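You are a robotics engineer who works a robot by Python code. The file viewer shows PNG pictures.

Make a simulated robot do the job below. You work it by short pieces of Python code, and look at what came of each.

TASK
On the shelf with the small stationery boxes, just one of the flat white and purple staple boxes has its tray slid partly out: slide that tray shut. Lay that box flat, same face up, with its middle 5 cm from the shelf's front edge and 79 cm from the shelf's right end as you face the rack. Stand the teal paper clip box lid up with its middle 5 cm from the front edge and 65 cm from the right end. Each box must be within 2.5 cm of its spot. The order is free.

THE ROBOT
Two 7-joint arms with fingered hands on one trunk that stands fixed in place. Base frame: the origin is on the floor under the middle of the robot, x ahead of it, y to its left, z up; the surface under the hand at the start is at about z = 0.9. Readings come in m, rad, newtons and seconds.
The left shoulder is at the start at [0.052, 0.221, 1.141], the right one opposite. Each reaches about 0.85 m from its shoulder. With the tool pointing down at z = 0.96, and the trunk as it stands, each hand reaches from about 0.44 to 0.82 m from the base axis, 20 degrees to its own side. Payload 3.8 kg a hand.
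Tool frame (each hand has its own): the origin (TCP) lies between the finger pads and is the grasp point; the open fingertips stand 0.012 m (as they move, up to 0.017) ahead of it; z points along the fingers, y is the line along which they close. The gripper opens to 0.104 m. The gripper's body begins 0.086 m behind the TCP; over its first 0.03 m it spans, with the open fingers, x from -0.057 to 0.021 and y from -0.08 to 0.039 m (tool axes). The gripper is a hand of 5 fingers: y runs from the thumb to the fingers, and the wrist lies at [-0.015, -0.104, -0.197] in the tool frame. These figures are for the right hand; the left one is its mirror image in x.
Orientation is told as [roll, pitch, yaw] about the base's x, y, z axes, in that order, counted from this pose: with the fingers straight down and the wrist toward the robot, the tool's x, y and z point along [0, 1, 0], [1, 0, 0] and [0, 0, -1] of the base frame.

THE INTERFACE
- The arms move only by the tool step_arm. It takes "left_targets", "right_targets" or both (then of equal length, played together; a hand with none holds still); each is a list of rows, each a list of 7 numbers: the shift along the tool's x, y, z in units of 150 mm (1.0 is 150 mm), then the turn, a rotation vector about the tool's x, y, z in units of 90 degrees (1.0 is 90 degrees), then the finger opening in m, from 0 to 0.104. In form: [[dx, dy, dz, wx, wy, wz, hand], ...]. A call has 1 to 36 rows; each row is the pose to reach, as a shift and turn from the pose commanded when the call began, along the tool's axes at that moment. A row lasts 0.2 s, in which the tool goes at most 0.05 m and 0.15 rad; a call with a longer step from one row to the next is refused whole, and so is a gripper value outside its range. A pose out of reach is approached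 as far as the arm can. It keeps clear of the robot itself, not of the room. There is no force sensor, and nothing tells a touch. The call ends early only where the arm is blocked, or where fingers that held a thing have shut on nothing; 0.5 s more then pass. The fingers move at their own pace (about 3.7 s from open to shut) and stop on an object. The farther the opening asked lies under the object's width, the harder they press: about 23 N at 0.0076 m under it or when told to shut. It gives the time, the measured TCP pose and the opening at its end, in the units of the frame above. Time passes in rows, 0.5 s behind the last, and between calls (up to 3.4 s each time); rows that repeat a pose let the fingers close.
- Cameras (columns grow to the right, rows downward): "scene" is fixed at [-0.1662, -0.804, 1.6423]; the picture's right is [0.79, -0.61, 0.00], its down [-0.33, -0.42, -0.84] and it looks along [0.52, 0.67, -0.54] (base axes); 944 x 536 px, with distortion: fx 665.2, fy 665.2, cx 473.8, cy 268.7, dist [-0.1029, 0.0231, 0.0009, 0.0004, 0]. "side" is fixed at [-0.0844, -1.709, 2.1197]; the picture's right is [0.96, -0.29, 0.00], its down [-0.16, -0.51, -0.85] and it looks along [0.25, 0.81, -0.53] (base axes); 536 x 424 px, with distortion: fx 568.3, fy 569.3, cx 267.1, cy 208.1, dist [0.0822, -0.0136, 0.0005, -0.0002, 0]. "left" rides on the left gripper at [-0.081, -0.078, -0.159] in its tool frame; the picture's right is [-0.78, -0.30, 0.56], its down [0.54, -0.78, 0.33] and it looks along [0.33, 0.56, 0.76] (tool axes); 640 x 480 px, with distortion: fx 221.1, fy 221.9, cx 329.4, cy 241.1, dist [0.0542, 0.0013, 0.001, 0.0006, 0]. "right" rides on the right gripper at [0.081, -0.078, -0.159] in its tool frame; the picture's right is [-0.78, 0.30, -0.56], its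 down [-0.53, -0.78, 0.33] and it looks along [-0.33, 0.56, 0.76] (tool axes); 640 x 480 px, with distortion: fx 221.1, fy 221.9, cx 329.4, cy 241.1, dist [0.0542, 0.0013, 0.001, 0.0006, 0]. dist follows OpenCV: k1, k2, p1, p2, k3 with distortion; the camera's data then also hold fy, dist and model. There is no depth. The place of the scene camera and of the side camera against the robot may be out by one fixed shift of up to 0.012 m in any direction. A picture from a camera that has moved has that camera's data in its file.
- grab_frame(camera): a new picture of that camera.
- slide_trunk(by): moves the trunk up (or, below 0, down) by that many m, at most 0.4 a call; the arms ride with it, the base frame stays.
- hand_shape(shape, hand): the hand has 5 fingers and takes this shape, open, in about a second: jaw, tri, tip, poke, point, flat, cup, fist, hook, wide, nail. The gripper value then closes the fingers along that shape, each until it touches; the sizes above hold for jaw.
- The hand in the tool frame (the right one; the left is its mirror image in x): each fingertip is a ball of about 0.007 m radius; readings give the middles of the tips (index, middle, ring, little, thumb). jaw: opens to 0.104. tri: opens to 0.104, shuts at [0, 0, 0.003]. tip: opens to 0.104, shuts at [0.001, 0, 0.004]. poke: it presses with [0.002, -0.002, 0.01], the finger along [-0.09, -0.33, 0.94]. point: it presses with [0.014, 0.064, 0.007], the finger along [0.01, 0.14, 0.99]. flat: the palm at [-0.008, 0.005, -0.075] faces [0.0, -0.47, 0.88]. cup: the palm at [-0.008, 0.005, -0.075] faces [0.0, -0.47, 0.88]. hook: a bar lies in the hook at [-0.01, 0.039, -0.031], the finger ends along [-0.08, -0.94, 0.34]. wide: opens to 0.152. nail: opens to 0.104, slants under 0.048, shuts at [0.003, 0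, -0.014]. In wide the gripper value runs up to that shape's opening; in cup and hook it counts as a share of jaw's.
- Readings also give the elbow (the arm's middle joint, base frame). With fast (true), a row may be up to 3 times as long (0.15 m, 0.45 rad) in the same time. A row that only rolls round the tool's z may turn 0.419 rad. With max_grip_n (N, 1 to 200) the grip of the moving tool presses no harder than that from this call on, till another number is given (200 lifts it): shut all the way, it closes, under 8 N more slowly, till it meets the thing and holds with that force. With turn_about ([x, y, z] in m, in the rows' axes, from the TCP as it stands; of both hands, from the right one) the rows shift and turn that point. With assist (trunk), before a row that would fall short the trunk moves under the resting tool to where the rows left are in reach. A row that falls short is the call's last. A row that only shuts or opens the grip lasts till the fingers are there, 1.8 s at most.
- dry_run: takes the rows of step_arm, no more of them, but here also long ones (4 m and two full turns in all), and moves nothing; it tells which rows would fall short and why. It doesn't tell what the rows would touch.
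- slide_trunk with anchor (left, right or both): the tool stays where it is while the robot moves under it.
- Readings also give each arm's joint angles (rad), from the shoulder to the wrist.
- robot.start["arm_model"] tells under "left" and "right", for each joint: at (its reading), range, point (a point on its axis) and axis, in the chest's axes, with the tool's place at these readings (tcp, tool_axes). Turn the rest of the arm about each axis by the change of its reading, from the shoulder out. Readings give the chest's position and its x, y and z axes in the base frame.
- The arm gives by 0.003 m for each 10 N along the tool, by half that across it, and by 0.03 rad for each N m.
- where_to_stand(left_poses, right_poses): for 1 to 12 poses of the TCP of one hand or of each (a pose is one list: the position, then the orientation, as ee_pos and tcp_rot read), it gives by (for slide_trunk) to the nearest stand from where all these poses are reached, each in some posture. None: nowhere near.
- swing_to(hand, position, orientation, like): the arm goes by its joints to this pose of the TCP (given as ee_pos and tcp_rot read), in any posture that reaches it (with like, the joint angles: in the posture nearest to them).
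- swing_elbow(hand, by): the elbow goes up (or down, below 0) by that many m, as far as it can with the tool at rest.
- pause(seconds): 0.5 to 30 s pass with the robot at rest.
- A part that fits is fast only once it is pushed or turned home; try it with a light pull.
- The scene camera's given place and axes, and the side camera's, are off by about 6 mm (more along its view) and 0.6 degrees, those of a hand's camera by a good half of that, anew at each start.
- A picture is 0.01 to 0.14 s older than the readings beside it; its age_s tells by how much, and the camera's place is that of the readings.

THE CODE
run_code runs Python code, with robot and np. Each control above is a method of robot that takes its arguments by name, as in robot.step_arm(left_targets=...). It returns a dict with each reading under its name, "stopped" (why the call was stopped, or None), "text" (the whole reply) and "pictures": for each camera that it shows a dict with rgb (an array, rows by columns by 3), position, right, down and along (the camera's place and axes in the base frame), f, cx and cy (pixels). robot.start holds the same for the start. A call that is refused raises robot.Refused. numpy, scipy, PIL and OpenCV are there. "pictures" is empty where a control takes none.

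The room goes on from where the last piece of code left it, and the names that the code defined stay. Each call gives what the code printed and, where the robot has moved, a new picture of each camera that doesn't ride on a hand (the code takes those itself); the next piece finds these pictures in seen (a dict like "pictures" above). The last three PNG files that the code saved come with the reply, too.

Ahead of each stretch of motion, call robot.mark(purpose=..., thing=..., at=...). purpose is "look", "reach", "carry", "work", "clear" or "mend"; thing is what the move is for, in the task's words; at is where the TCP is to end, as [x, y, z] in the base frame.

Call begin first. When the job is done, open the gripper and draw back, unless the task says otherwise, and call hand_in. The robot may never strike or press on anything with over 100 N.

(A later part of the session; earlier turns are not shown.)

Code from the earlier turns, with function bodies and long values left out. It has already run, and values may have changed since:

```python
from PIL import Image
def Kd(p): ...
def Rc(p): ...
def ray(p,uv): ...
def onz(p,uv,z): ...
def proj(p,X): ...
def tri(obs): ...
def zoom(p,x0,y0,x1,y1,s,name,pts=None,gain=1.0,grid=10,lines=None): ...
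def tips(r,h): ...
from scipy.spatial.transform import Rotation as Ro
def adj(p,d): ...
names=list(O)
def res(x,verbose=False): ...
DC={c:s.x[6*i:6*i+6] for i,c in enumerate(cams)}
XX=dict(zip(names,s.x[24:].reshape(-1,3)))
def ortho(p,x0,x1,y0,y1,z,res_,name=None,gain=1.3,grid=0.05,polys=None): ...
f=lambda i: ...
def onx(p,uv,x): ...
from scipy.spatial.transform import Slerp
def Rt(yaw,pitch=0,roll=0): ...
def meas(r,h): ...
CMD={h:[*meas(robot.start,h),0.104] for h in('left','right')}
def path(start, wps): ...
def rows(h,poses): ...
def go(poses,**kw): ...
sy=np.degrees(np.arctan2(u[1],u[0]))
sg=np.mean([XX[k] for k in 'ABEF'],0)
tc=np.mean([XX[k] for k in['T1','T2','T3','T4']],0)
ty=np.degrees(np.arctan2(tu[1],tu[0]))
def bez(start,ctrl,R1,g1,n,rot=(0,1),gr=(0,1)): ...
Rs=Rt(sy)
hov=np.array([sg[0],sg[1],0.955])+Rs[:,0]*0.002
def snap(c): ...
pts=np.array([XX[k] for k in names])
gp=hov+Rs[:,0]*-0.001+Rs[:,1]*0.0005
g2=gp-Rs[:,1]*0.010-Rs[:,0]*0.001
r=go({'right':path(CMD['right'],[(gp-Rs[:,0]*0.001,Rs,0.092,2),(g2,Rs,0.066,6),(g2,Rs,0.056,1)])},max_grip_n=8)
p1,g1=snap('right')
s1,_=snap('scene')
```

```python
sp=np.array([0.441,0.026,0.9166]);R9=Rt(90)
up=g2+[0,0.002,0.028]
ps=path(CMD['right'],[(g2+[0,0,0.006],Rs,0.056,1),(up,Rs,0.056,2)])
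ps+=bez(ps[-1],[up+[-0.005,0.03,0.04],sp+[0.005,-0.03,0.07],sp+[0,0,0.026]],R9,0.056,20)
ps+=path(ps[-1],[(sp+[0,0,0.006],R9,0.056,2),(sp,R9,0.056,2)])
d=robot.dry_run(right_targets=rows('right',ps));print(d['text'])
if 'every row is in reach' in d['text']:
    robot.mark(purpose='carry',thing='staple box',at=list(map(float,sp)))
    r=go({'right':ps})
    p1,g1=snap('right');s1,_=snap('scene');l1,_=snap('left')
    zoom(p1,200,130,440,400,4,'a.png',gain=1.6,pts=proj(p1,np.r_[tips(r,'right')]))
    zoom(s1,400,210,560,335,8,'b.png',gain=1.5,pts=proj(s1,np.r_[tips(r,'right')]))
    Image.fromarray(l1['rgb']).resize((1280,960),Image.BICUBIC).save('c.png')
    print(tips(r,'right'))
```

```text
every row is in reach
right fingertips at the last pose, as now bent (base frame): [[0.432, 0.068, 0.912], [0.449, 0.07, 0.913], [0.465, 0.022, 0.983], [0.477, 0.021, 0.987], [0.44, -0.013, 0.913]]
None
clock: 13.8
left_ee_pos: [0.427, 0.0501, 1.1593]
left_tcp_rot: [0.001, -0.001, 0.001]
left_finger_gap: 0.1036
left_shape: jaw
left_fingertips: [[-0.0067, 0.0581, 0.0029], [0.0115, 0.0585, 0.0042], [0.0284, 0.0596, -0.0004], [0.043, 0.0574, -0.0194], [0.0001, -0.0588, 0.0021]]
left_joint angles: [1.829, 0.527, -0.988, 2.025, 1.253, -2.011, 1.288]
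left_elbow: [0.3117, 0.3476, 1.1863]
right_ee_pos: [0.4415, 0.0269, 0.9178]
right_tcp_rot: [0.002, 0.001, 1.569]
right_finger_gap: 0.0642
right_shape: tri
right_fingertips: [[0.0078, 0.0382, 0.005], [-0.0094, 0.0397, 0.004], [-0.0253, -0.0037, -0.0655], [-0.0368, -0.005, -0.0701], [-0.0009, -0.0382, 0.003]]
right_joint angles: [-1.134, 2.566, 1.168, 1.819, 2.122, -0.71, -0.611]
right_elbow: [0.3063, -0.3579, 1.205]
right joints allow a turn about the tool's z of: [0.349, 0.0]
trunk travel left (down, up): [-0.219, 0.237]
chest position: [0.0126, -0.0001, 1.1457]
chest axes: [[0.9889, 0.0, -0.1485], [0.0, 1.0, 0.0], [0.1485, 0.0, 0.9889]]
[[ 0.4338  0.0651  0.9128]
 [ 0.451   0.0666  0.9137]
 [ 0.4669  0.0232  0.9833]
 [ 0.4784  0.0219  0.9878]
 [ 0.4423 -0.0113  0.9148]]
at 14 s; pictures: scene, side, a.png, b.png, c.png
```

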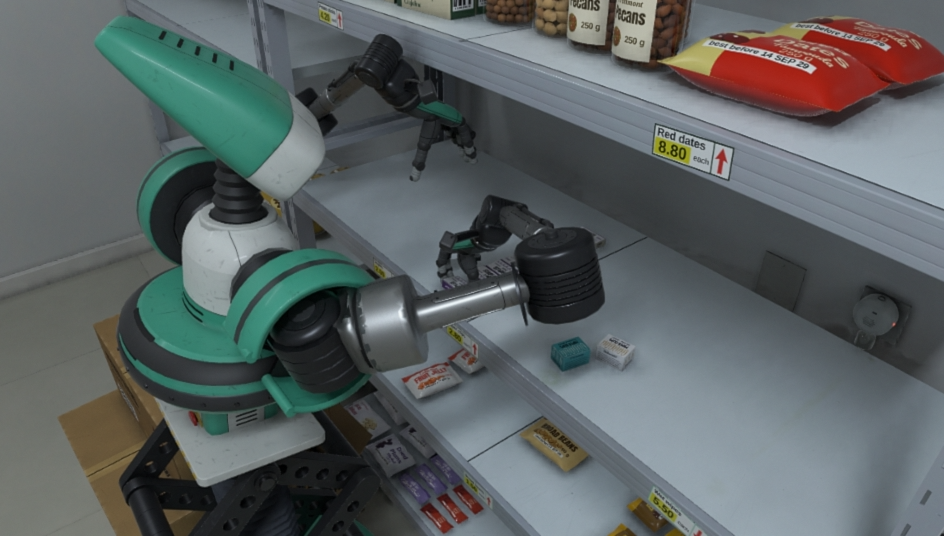

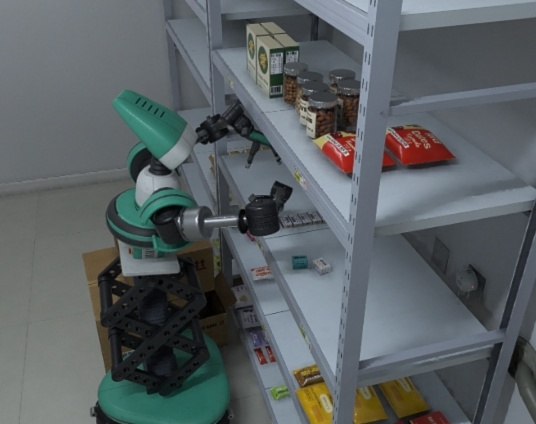

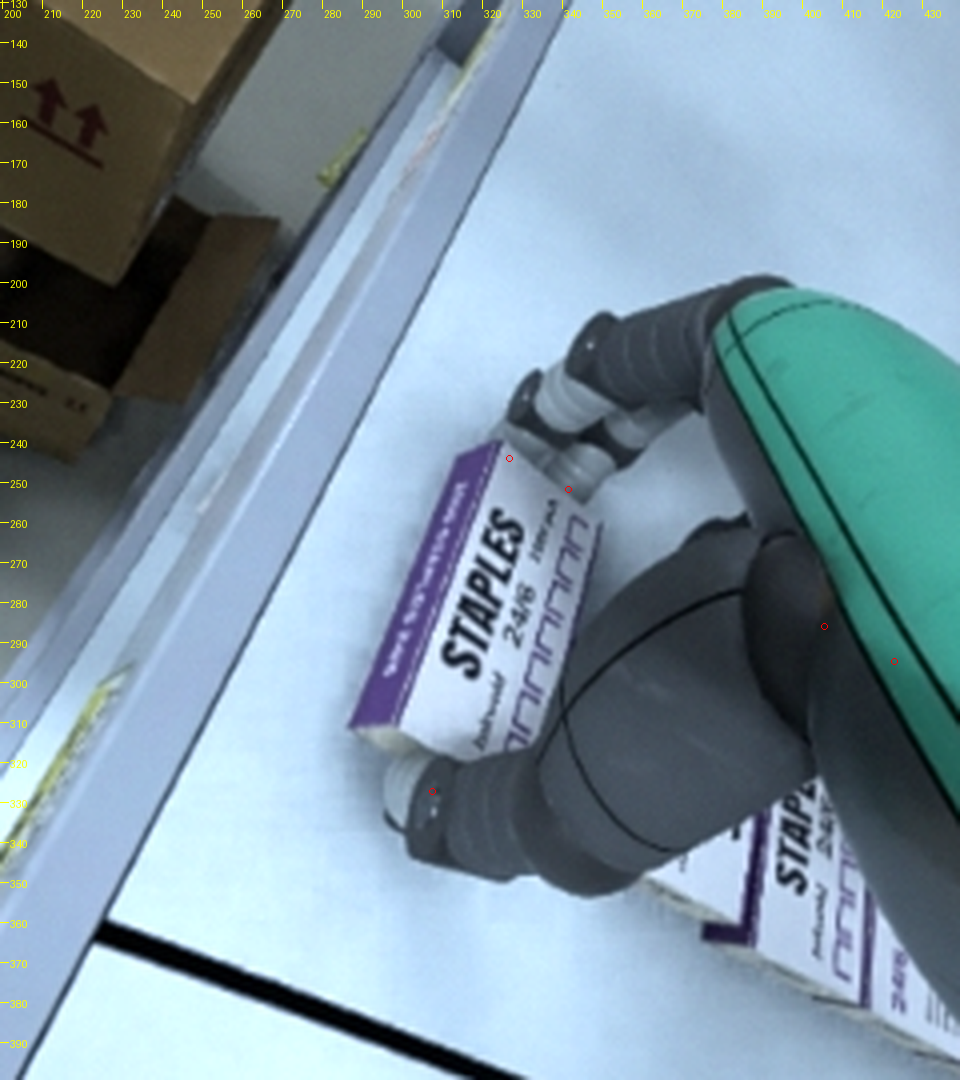

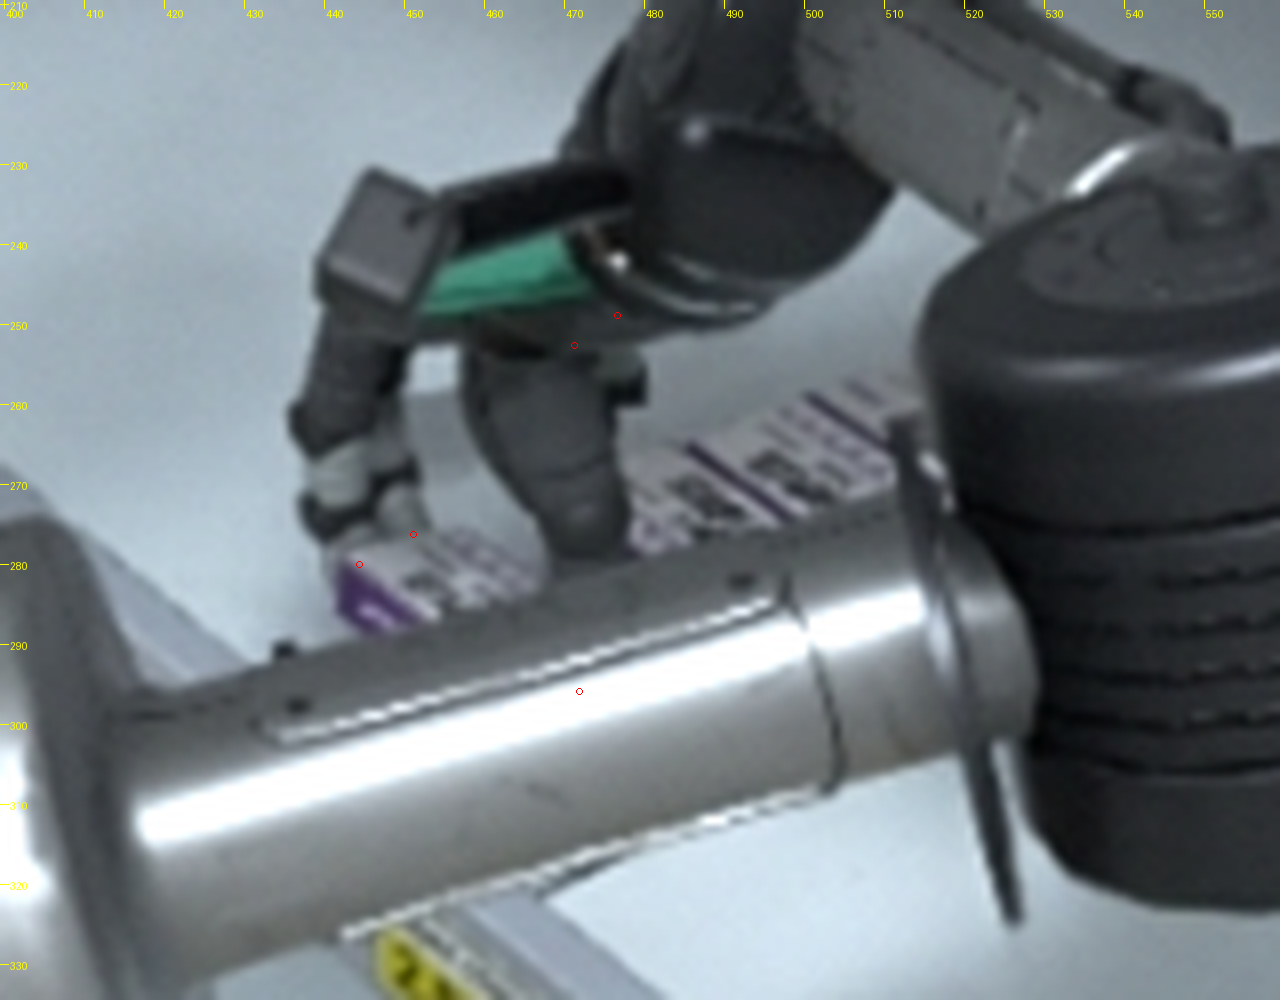

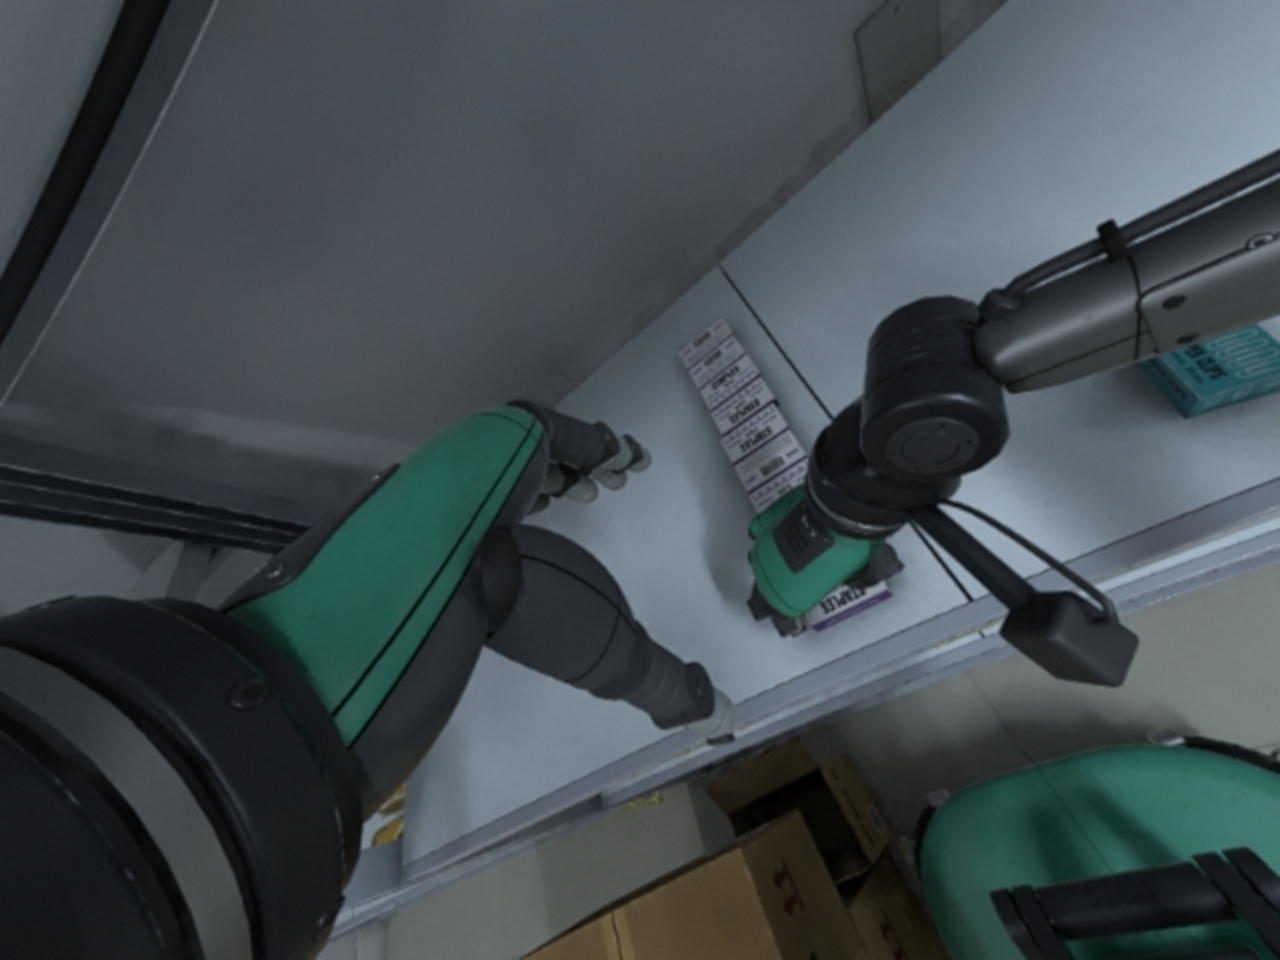

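```python
Rte=Rt(ty+90)
tg=np.array([tc[0],tc[1],0.920])
rel=path(CMD['right'],[(sp-[0,0,0.0012],R9,0.064,1),(sp-[0,0,0.0012],R9,0.088,1)])
ps2=path(rel[-1],[(sp+[0,0,0.008],R9,0.088,1),(sp+[0,0,0.032],R9,0.088,2)])
ps2+=bez(ps2[-1],[sp+[0,-0.03,0.07],tg+[0,0.03,0.07],tg+[0,0,0.04]],Rte,0.066,10,gr=(0.1,1))
tp=np.array([0.441,-0.113,0.920])
print(robot.dry_run(right_targets=rows('right',rel+ps2))['text'])
for yw in (90,ty+90,60):
    rest=path(ps2[-1],[(tg,Rte,0.066,2),(tg+[0,0,0.03],Rte,0.066,1),(tp+[0,0,0.03],Rt(yw),0.066,3),(tp,Rt(yw),0.066,1),(tp+[0,0,0.06],Rt(yw),0.066,1)])
    print(yw,robot.dry_run(right_targets=rows('right',rel+ps2+rest))['text'])
```

```text
every row is in reach
right fingertips at the last pose, as now bent (base frame): [[0.473, -0.199, 0.955], [0.49, -0.202, 0.956], [0.496, -0.249, 1.026], [0.507, -0.252, 1.03], [0.464, -0.276, 0.957]]
90 every row is in reach
right fingertips at the last pose, as now bent (base frame): [[0.432, -0.074, 0.975], [0.449, -0.073, 0.976], [0.465, -0.117, 1.046], [0.477, -0.118, 1.05], [0.44, -0.151, 0.977]]
77.44917410775736 every row is in reach
right fingertips at the last pose, as now bent (base frame): [[0.441, -0.073, 0.975], [0.458, -0.076, 0.976], [0.464, -0.122, 1.046], [0.475, -0.126, 1.05], [0.432, -0.15, 0.977]]
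60 every row is in reach
right fingertips at the last pose, as now bent (base frame): [[0.453, -0.075, 0.975], [0.468, -0.083, 0.976], [0.46, -0.129, 1.046], [0.47, -0.136, 1.05], [0.421, -0.146, 0.977]]
at 14 s; pictures: scene, side
```

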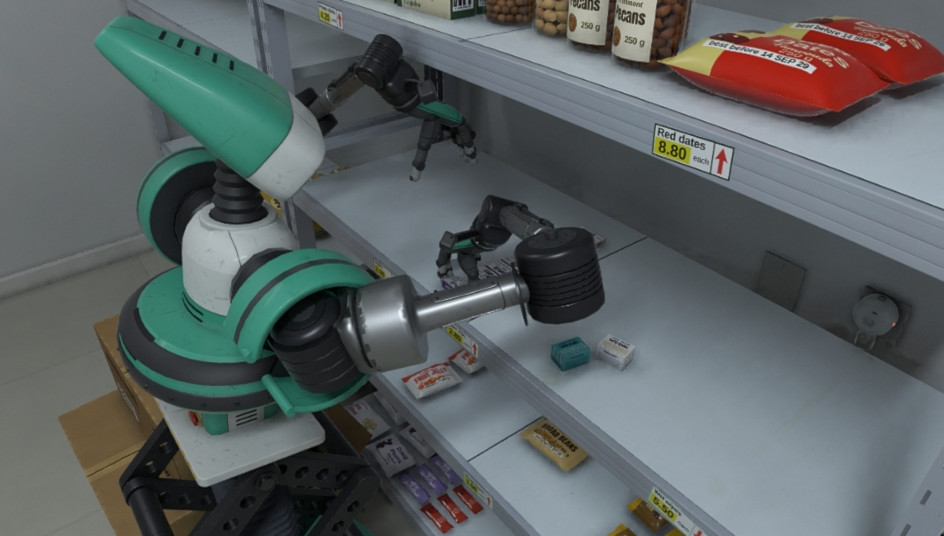

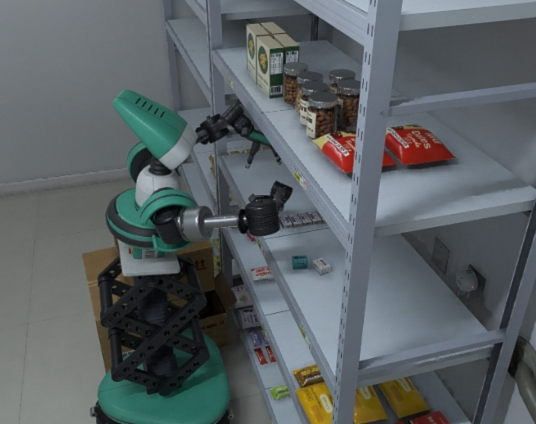

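```python
robot.mark(purpose='clear',thing='staple box',at=list(map(float,sp)))
r=go({'right':rel})
if r['stopped'] is None and r['right_finger_gap']>0.08:
    robot.mark(purpose='reach',thing='teal paper clip box',at=list(map(float,tg)))
    r=go({'right':ps2})
p1,g1=snap('right');s1,_=snap('scene');l1,_=snap('left')
zoom(p1,200,130,440,400,4,'a.png',gain=1.4,pts=proj(p1,np.r_[pts,tips(r,'right')]))
zoom(s1,420,250,540,335,10,'b.png',gain=1.5)
zoom(l1,370,230,490,335,10,'c.png',gain=1.3)
print(tips(r,'right'))
```

```text
None
clock: 15.4
left_ee_pos: [0.4269, 0.0501, 1.1593]
left_tcp_rot: [0.001, -0.001, 0.001]
left_finger_gap: 0.1036
left_shape: jaw
left_fingertips: [[-0.0067, 0.0581, 0.0029], [0.0115, 0.0585, 0.0042], [0.0284, 0.0596, -0.0004], [0.043, 0.0574, -0.0194], [0.0001, -0.0588, 0.0021]]
left_joint angles: [1.829, 0.527, -0.988, 2.025, 1.253, -2.011, 1.288]
left_elbow: [0.3117, 0.3476, 1.1863]
right_ee_pos: [0.44, 0.0261, 0.9152]
right_tcp_rot: [0.001, -0.001, 1.565]
right_finger_gap: 0.0875
right_shape: tri
right_fingertips: [[0.0091, 0.0509, 0.0042], [-0.0088, 0.0517, 0.004], [-0.0249, -0.007, -0.0556], [-0.0366, -0.0082, -0.0623], [0.0009, -0.0525, 0.0035]]
right_joint angles: [-1.136, 2.566, 1.166, 1.82, 2.119, -0.707, -0.609]
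right_elbow: [0.3024, -0.3581, 1.2034]
right joints allow a turn about the tool's z of: [0.349, 0.0]
trunk travel left (down, up): [-0.219, 0.237]
chest position: [0.0126, -0.0001, 1.1457]
chest axes: [[0.9889, 0.0, -0.1484], [0.0, 1.0, 0.0], [0.1484, 0.0, 0.9889]]
None
clock: 18.5
left_ee_pos: [0.4269, 0.0501, 1.1594]
left_tcp_rot: [0.001, -0.001, 0.001]
left_finger_gap: 0.1036
left_shape: jaw
left_fingertips: [[-0.0067, 0.0581, 0.0029], [0.0115, 0.0585, 0.0042], [0.0284, 0.0596, -0.0004], [0.043, 0.0574, -0.0194], [0.0001, -0.0588, 0.0021]]
left_joint angles: [1.827, 0.529, -0.99, 2.025, 1.251, -2.009, 1.29]
left_elbow: [0.3135, 0.3478, 1.1846]
right_ee_pos: [0.4719, -0.2401, 0.9608]
right_tcp_rot: [0.001, 0.004, 1.35]
right_finger_gap: 0.0675
right_shape: tri
right_fingertips: [[0.0087, 0.0403, 0.0045], [-0.0088, 0.0405, 0.0039], [-0.025, -0.0066, -0.055], [-0.0366, -0.0082, -0.0623], [-0.0001, -0.0413, 0.0028]]
right_joint angles: [-0.881, 1.932, 0.977, 1.81, 2.26, -1.044, -0.99]
right_elbow: [0.1691, -0.4854, 1.1907]
right joints allow a turn about the tool's z of: [3.491, -2.443]
trunk travel left (down, up): [-0.219, 0.237]
chest position: [0.0134, 0.0001, 1.1473]
chest axes: [[0.9891, 0.0, -0.1474], [0.0, 1.0, 0.0], [0.1474, 0.0, 0.9891]]
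[[ 0.4722 -0.1989  0.9561]
 [ 0.4893 -0.2025  0.9567]
 [ 0.4949 -0.2518  1.0158]
 [ 0.5059 -0.2559  1.0231]
 [ 0.4629 -0.2804  0.9582]]
at 18 s; pictures: scene, side, a.png, b.png, c.png
```

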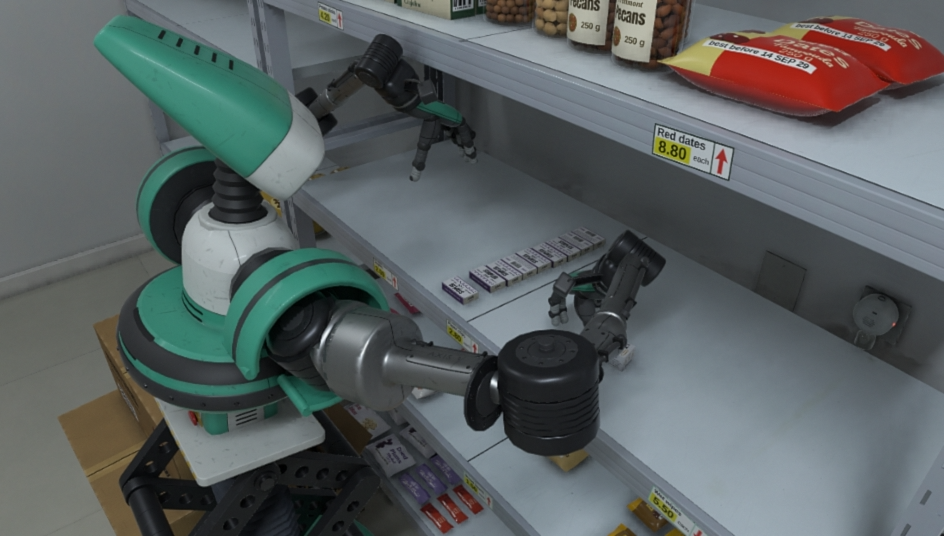

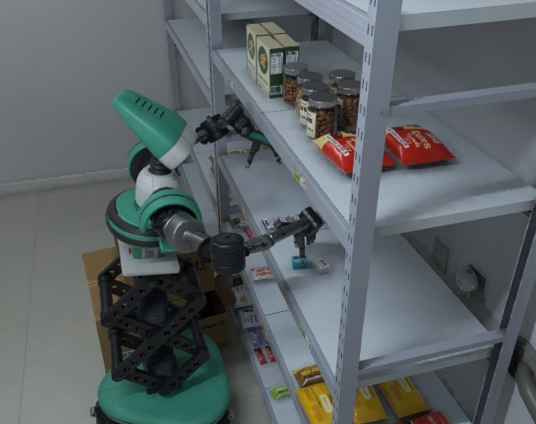

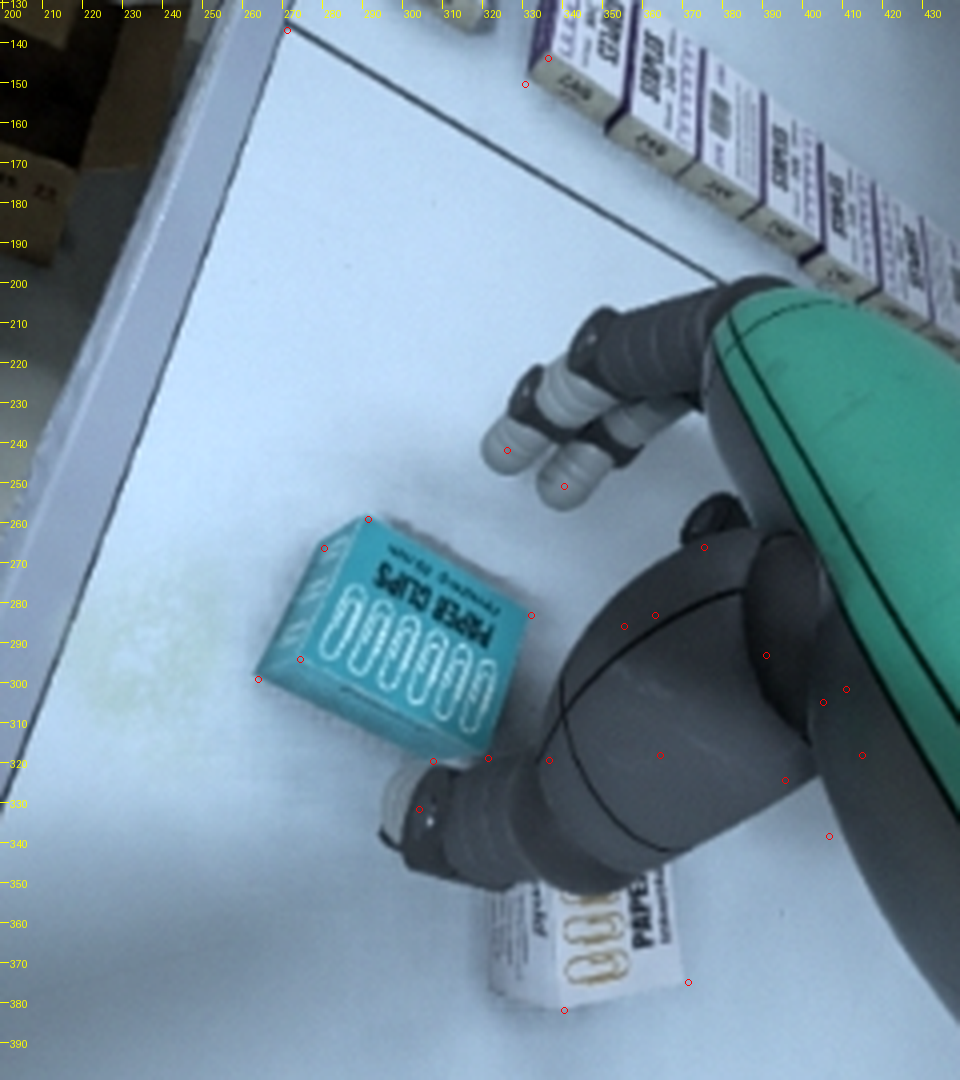

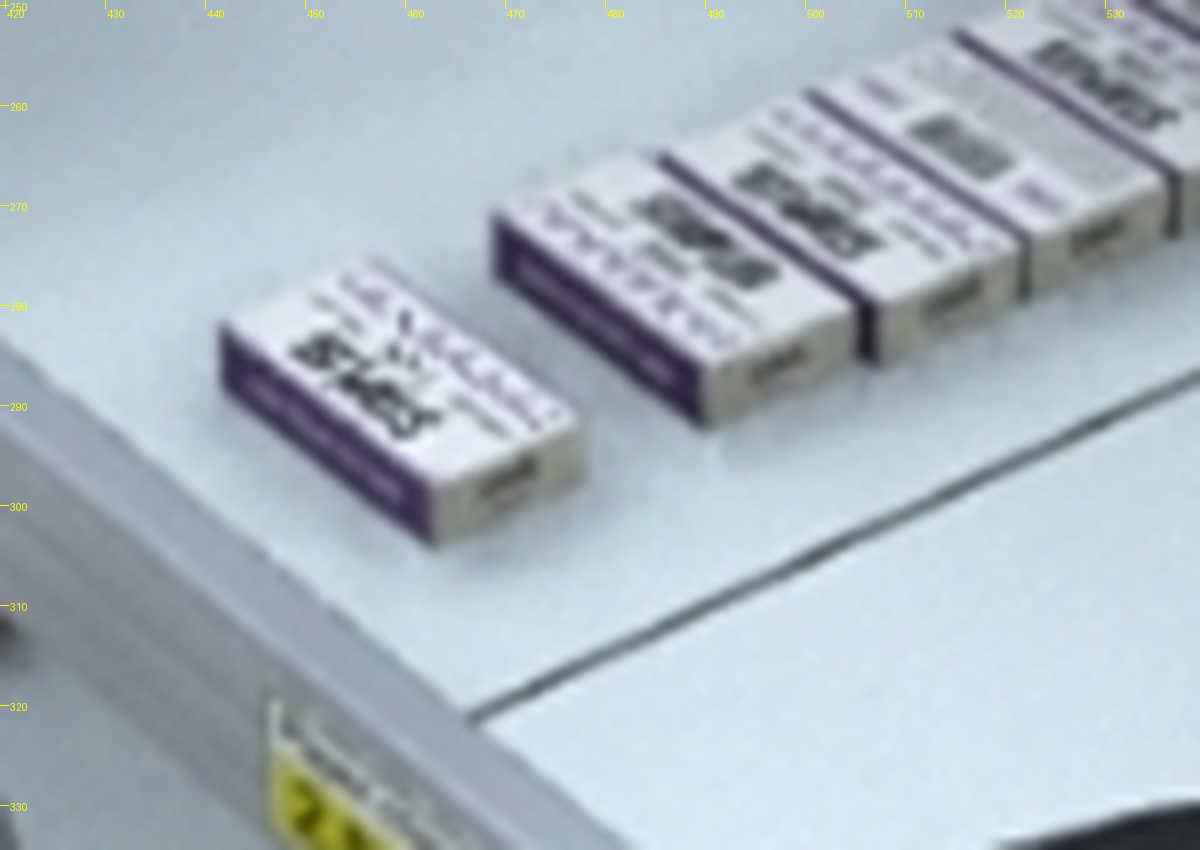

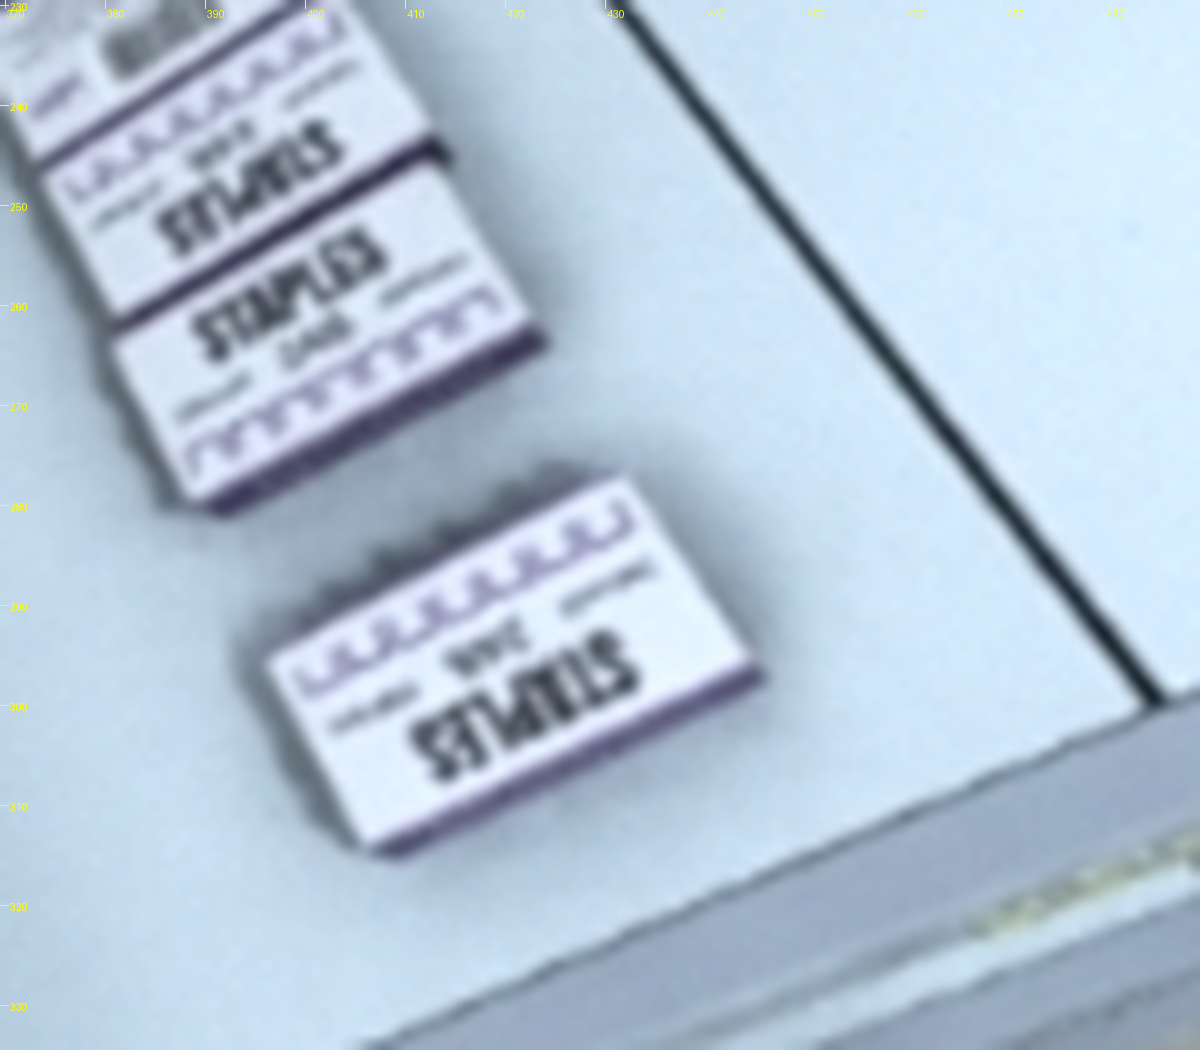

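```python
tg=np.array([tc[0]+0.0005,tc[1]+0.0008,0.9185])
ps=bez(CMD['right'],[tg],Rte,0.056,4)
ps+=path(ps[-1],[(tg,Rte,0.026,1)])
r=go({'right':ps},max_grip_n=8)
p1,g1=snap('right')
zoom(p1,220,150,440,400,4,'a.png',gain=1.4,pts=proj(p1,np.r_[pts,tips(r,'right')]))
```

```text
None
clock: 20.9
left_ee_pos: [0.4269, 0.05, 1.1593]
left_tcp_rot: [0.001, -0.001, 0.001]
left_finger_gap: 0.1036
left_shape: jaw
left_fingertips: [[-0.0067, 0.0581, 0.0029], [0.0115, 0.0585, 0.0042], [0.0284, 0.0596, -0.0004], [0.043, 0.0574, -0.0194], [0.0001, -0.0588, 0.0021]]
left_joint angles: [1.831, 0.527, -0.988, 2.023, 1.253, -2.011, 1.288]
left_elbow: [0.315, 0.3476, 1.185]
right_ee_pos: [0.4729, -0.2388, 0.9196]
right_tcp_rot: [0.0, 0.004, 1.35]
right_finger_gap: 0.0342
right_shape: tri
right_fingertips: [[0.0093, 0.0218, 0.0043], [-0.0083, 0.0232, 0.0041], [-0.0257, -0.0067, -0.0593], [-0.0366, -0.0079, -0.0661], [0.0003, -0.0263, 0.0027]]
right_joint angles: [-0.881, 1.962, 0.86, 1.812, 2.286, -0.935, -1.059]
right_elbow: [0.1734, -0.4865, 1.1914]
right joints allow a turn about the tool's z of: [3.491, -2.443]
trunk travel left (down, up): [-0.219, 0.237]
chest position: [0.0134, -0.0001, 1.1446]
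chest axes: [[0.9889, 0.0, -0.1489], [0.0, 1.0, 0.0], [0.1489, 0.0, 0.9889]]
at 21 s; pictures: scene, side, a.png
```

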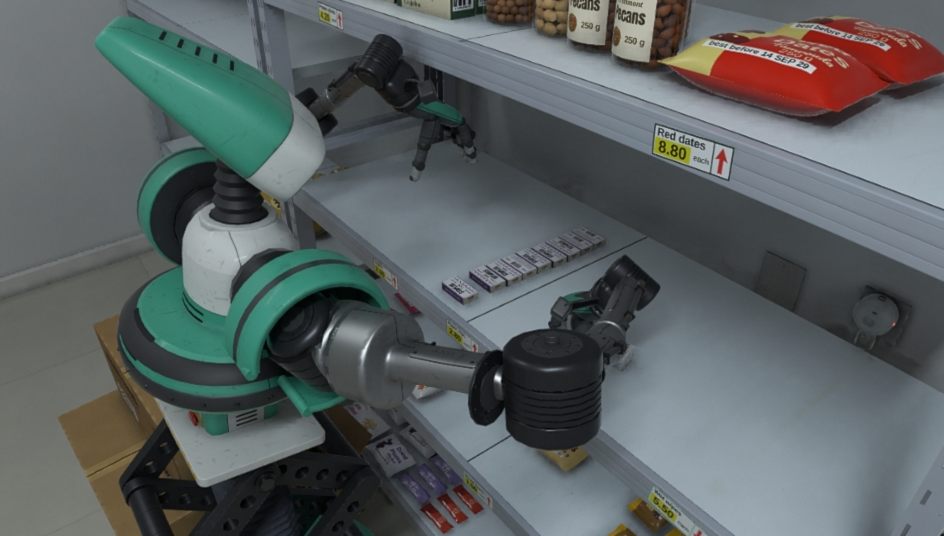

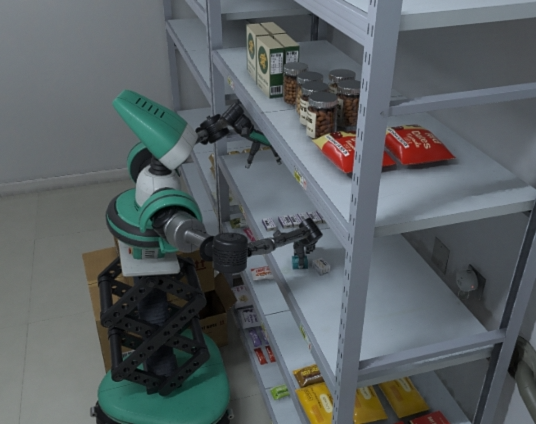

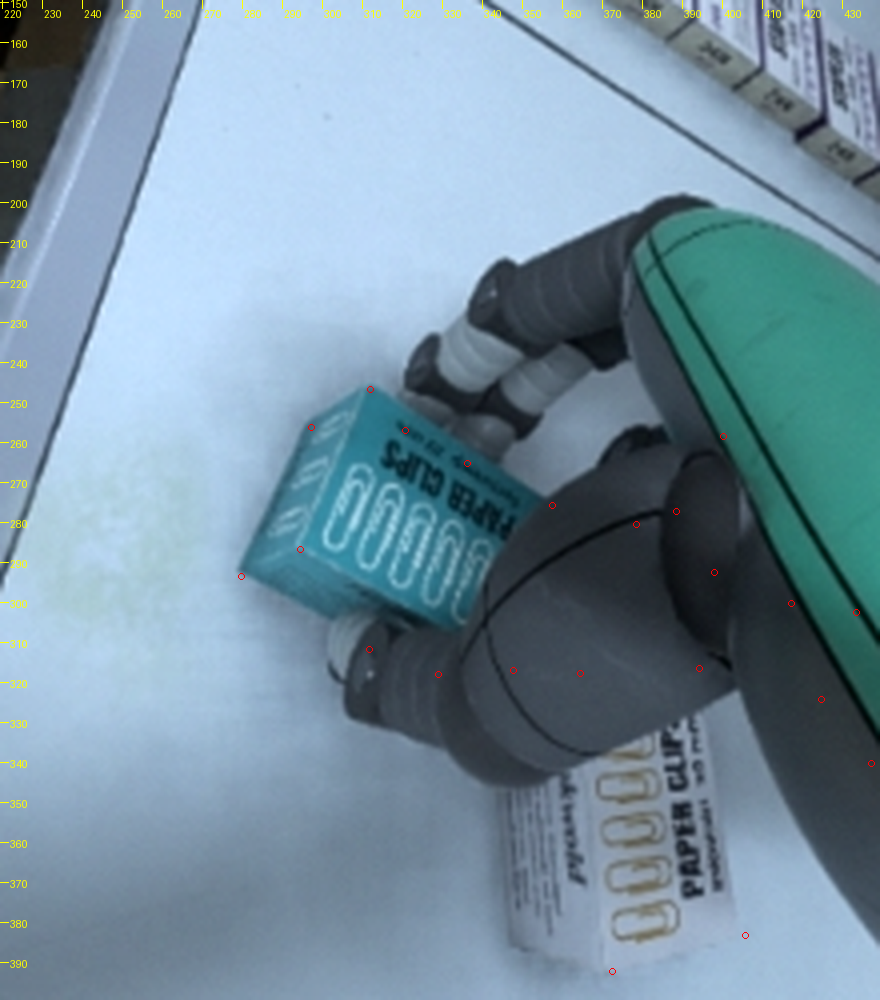

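```python
tp=np.array([0.4415,-0.111,0.9183])
ps=bez(CMD['right'],[tg+[0,0,0.045],tp+[0,0,0.05],tp+[0,0,0.004]],R9,0.026,11,rot=(0.15,0.85))
ps+=path(ps[-1],[(tp,R9,0.026,2)])
robot.mark(purpose='carry',thing='teal paper clip box',at=list(map(float,tp)))
r=go({'right':ps})
p1,g1=snap('right')
bx=np.array([[0.4415+a*0.026,-0.112+b*0.019,z] for a in(-1,1) for b in(-1,1) for z in(0.8994,0.928)])
zoom(p1,220,130,440,400,4,'a.png',gain=1.4,pts=proj(p1,bx))
```

```text
None
clock: 23.9
left_ee_pos: [0.4269, 0.0502, 1.1594]
left_tcp_rot: [0.001, -0.001, 0.001]
left_finger_gap: 0.1036
left_shape: jaw
left_fingertips: [[-0.0067, 0.0581, 0.0029], [0.0115, 0.0585, 0.0042], [0.0284, 0.0596, -0.0004], [0.043, 0.0574, -0.0194], [0.0001, -0.0588, 0.0021]]
left_joint angles: [1.831, 0.527, -0.988, 2.023, 1.253, -2.011, 1.288]
left_elbow: [0.315, 0.3476, 1.185]
right_ee_pos: [0.4417, -0.1099, 0.918]
right_tcp_rot: [-0.002, -0.002, 1.567]
right_finger_gap: 0.033
right_shape: tri
right_fingertips: [[0.0093, 0.0218, 0.0043], [-0.0087, 0.0222, 0.0037], [-0.0252, -0.0055, -0.0656], [-0.0373, -0.0052, -0.0698], [0.0003, -0.0263, 0.0027]]
right_joint angles: [-0.937, 2.222, 0.927, 1.929, 2.325, -0.796, -0.99]
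right_elbow: [0.2349, -0.4377, 1.2145]
right joints allow a turn about the tool's z of: [0.524, -1.047]
trunk travel left (down, up): [-0.219, 0.237]
chest position: [0.0133, 0.0001, 1.1446]
chest axes: [[0.9889, 0.0, -0.1488], [0.0, 1.0, -0.0001], [0.1488, 0.0001, 0.9889]]
at 24 s; pictures: scene, side, a.png
```

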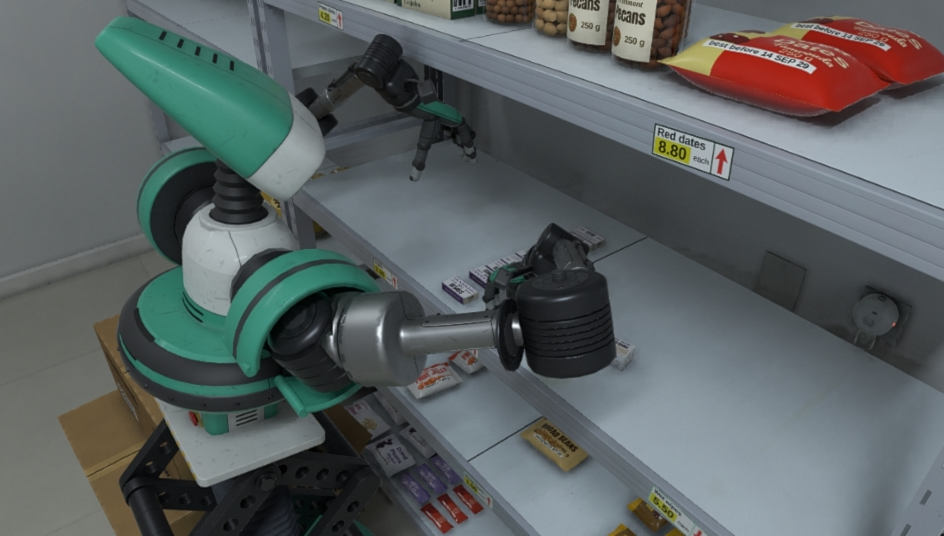

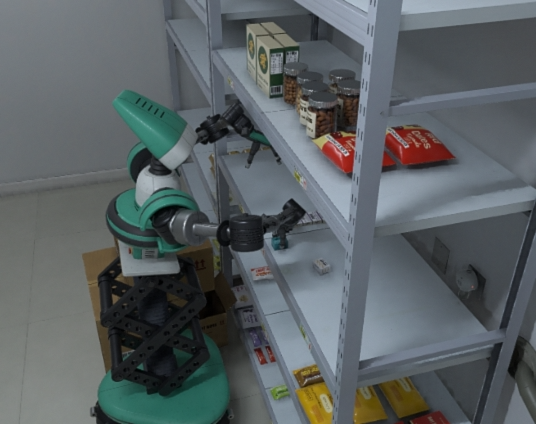

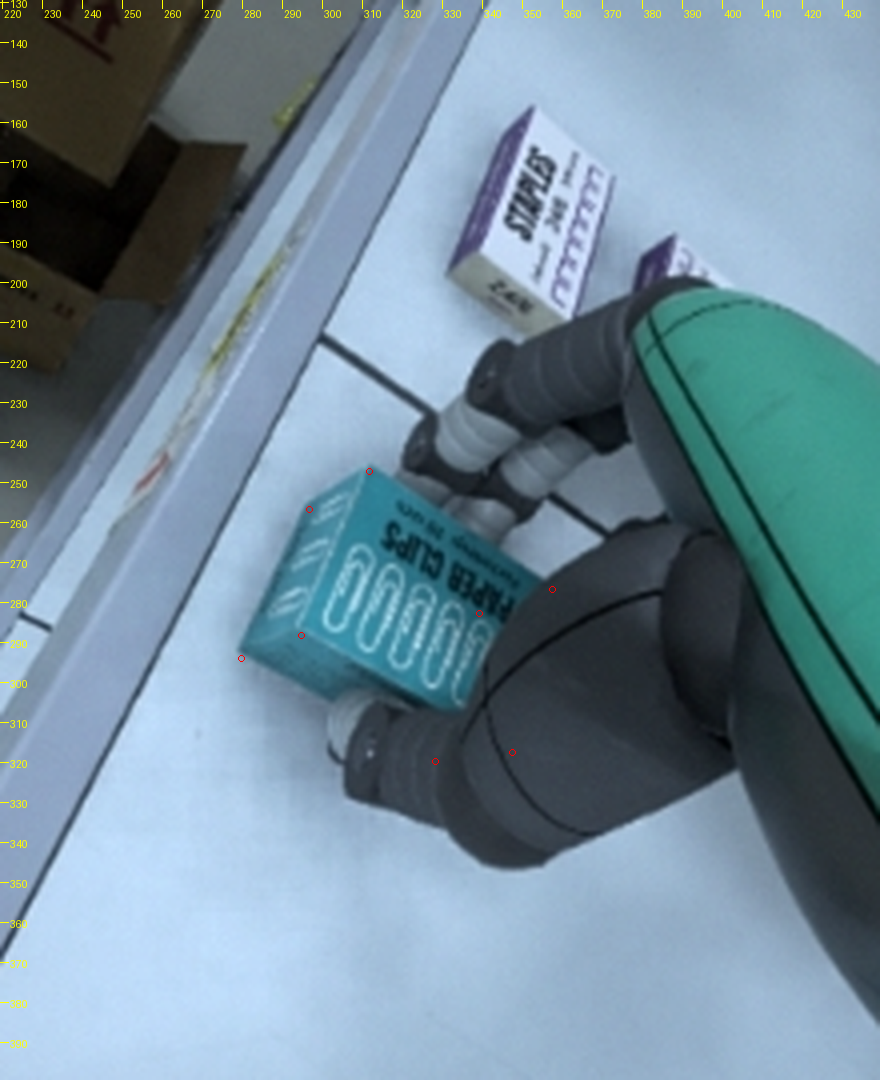

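```python
end=np.array([0.39,-0.25,1.03])
rel=path(CMD['right'],[(tp,R9,0.060,1)])
ps=path(rel[-1],[(tp+[0,0,0.010],R9,0.064,1),(tp+[0,0,0.042],R9,0.074,2)])
ps+=bez(ps[-1],[tp+[0,-0.01,0.10],end],Rt(55),0.104,8)
d=robot.dry_run(right_targets=rows('right',rel+ps));print(d['text'])
if 'every row is in reach' in d['text']:
    robot.mark(purpose='clear',thing='teal paper clip box',at=list(map(float,end)))
    r=go({'right':rel})
    if r['right_finger_gap']>0.052: r=go({'right':ps})
p1,g1=snap('right');s1,_=snap('scene');l1,_=snap('left')
rect=lambda c,a,b:[(c[0]+i*a,c[1]+j*b) for i,j in[(1,1),(1,-1),(-1,-1),(-1,1)]]
ortho(l1,0.36,0.60,-0.34,0.10,0.9146,0.0004,'a.png',grid=0.02,gain=1.2,polys=[rect((0.4425,0.028),0.0178,0.034)])
ortho(p1,0.36,0.60,-0.34,0.10,0.928,0.0004,'b.png',grid=0.02,gain=1.3,polys=[rect((0.4425,-0.112),0.026,0.019),[XX[k] for k in['W1','W2','W3','W4']]])
Image.fromarray(l1['rgb']).resize((1280,960),Image.BICUBIC).save('c.png')
```

```text
every row is in reach
right fingertips at the last pose, as now bent (base frame): [[0.394, -0.227, 1.026], [0.409, -0.237, 1.026], [0.407, -0.268, 1.095], [0.417, -0.275, 1.1], [0.374, -0.271, 1.027]]
None
clock: 25.6
left_ee_pos: [0.4269, 0.05, 1.1593]
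left_tcp_rot: [0.001, -0.001, 0.001]
left_finger_gap: 0.1036
left_shape: jaw
left_fingertips: [[-0.0067, 0.0581, 0.0029], [0.0115, 0.0585, 0.0042], [0.0284, 0.0596, -0.0004], [0.043, 0.0574, -0.0194], [0.0001, -0.0588, 0.0021]]
left_joint angles: [1.831, 0.527, -0.988, 2.023, 1.253, -2.011, 1.288]
left_elbow: [0.313, 0.3472, 1.1838]
right_ee_pos: [0.4419, -0.11, 0.9176]
right_tcp_rot: [-0.002, -0.001, 1.567]
right_finger_gap: 0.0594
right_shape: tri
right_fingertips: [[0.0089, 0.0363, 0.004], [-0.009, 0.0373, 0.004], [-0.0255, -0.0065, -0.0565], [-0.0374, -0.0095, -0.0631], [-0.0002, -0.0376, 0.0027]]
right_joint angles: [-0.937, 2.224, 0.927, 1.929, 2.325, -0.796, -0.99]
right_elbow: [0.2349, -0.4377, 1.2145]
right joints allow a turn about the tool's z of: [0.524, -1.047]
trunk travel left (down, up): [-0.219, 0.237]
chest position: [0.0134, 0.0, 1.1446]
chest axes: [[0.9889, 0.0, -0.1489], [0.0, 1.0, 0.0], [0.1489, 0.0, 0.9889]]
None
clock: 28.2
left_ee_pos: [0.4267, 0.0498, 1.1595]
left_tcp_rot: [0.001, -0.001, 0.001]
left_finger_gap: 0.1036
left_shape: jaw
left_fingertips: [[-0.0067, 0.0581, 0.0029], [0.0115, 0.0585, 0.0042], [0.0284, 0.0596, -0.0004], [0.043, 0.0574, -0.0194], [0.0001, -0.0588, 0.0021]]
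left_joint angles: [1.831, 0.527, -0.988, 2.023, 1.253, -2.011, 1.288]
left_elbow: [0.3133, 0.3496, 1.1842]
right_ee_pos: [0.3889, -0.2503, 1.03]
right_tcp_rot: [0.0, -0.004, 0.958]
right_finger_gap: 0.0933
right_shape: tri
right_fingertips: [[0.0094, 0.058, 0.0021], [-0.0091, 0.0596, 0.0043], [-0.0249, -0.0075, -0.0548], [-0.0359, -0.0084, -0.0612], [-0.0008, -0.0593, 0.0004]]
right_joint angles: [-0.309, 1.513, 0.768, 2.243, 1.915, -1.222, -0.305]
right_elbow: [0.0738, -0.5158, 1.134]
right joints allow a turn about the tool's z of: [0.873, -2.967]
trunk travel left (down, up): [-0.219, 0.237]
chest position: [0.0132, -0.0004, 1.1446]
chest axes: [[0.9889, 0.0002, -0.1487], [-0.0001, 1.0, 0.0003], [0.1487, -0.0003, 0.9889]]
at 29 s; pictures: scene, side, a.png, b.png, c.png
```

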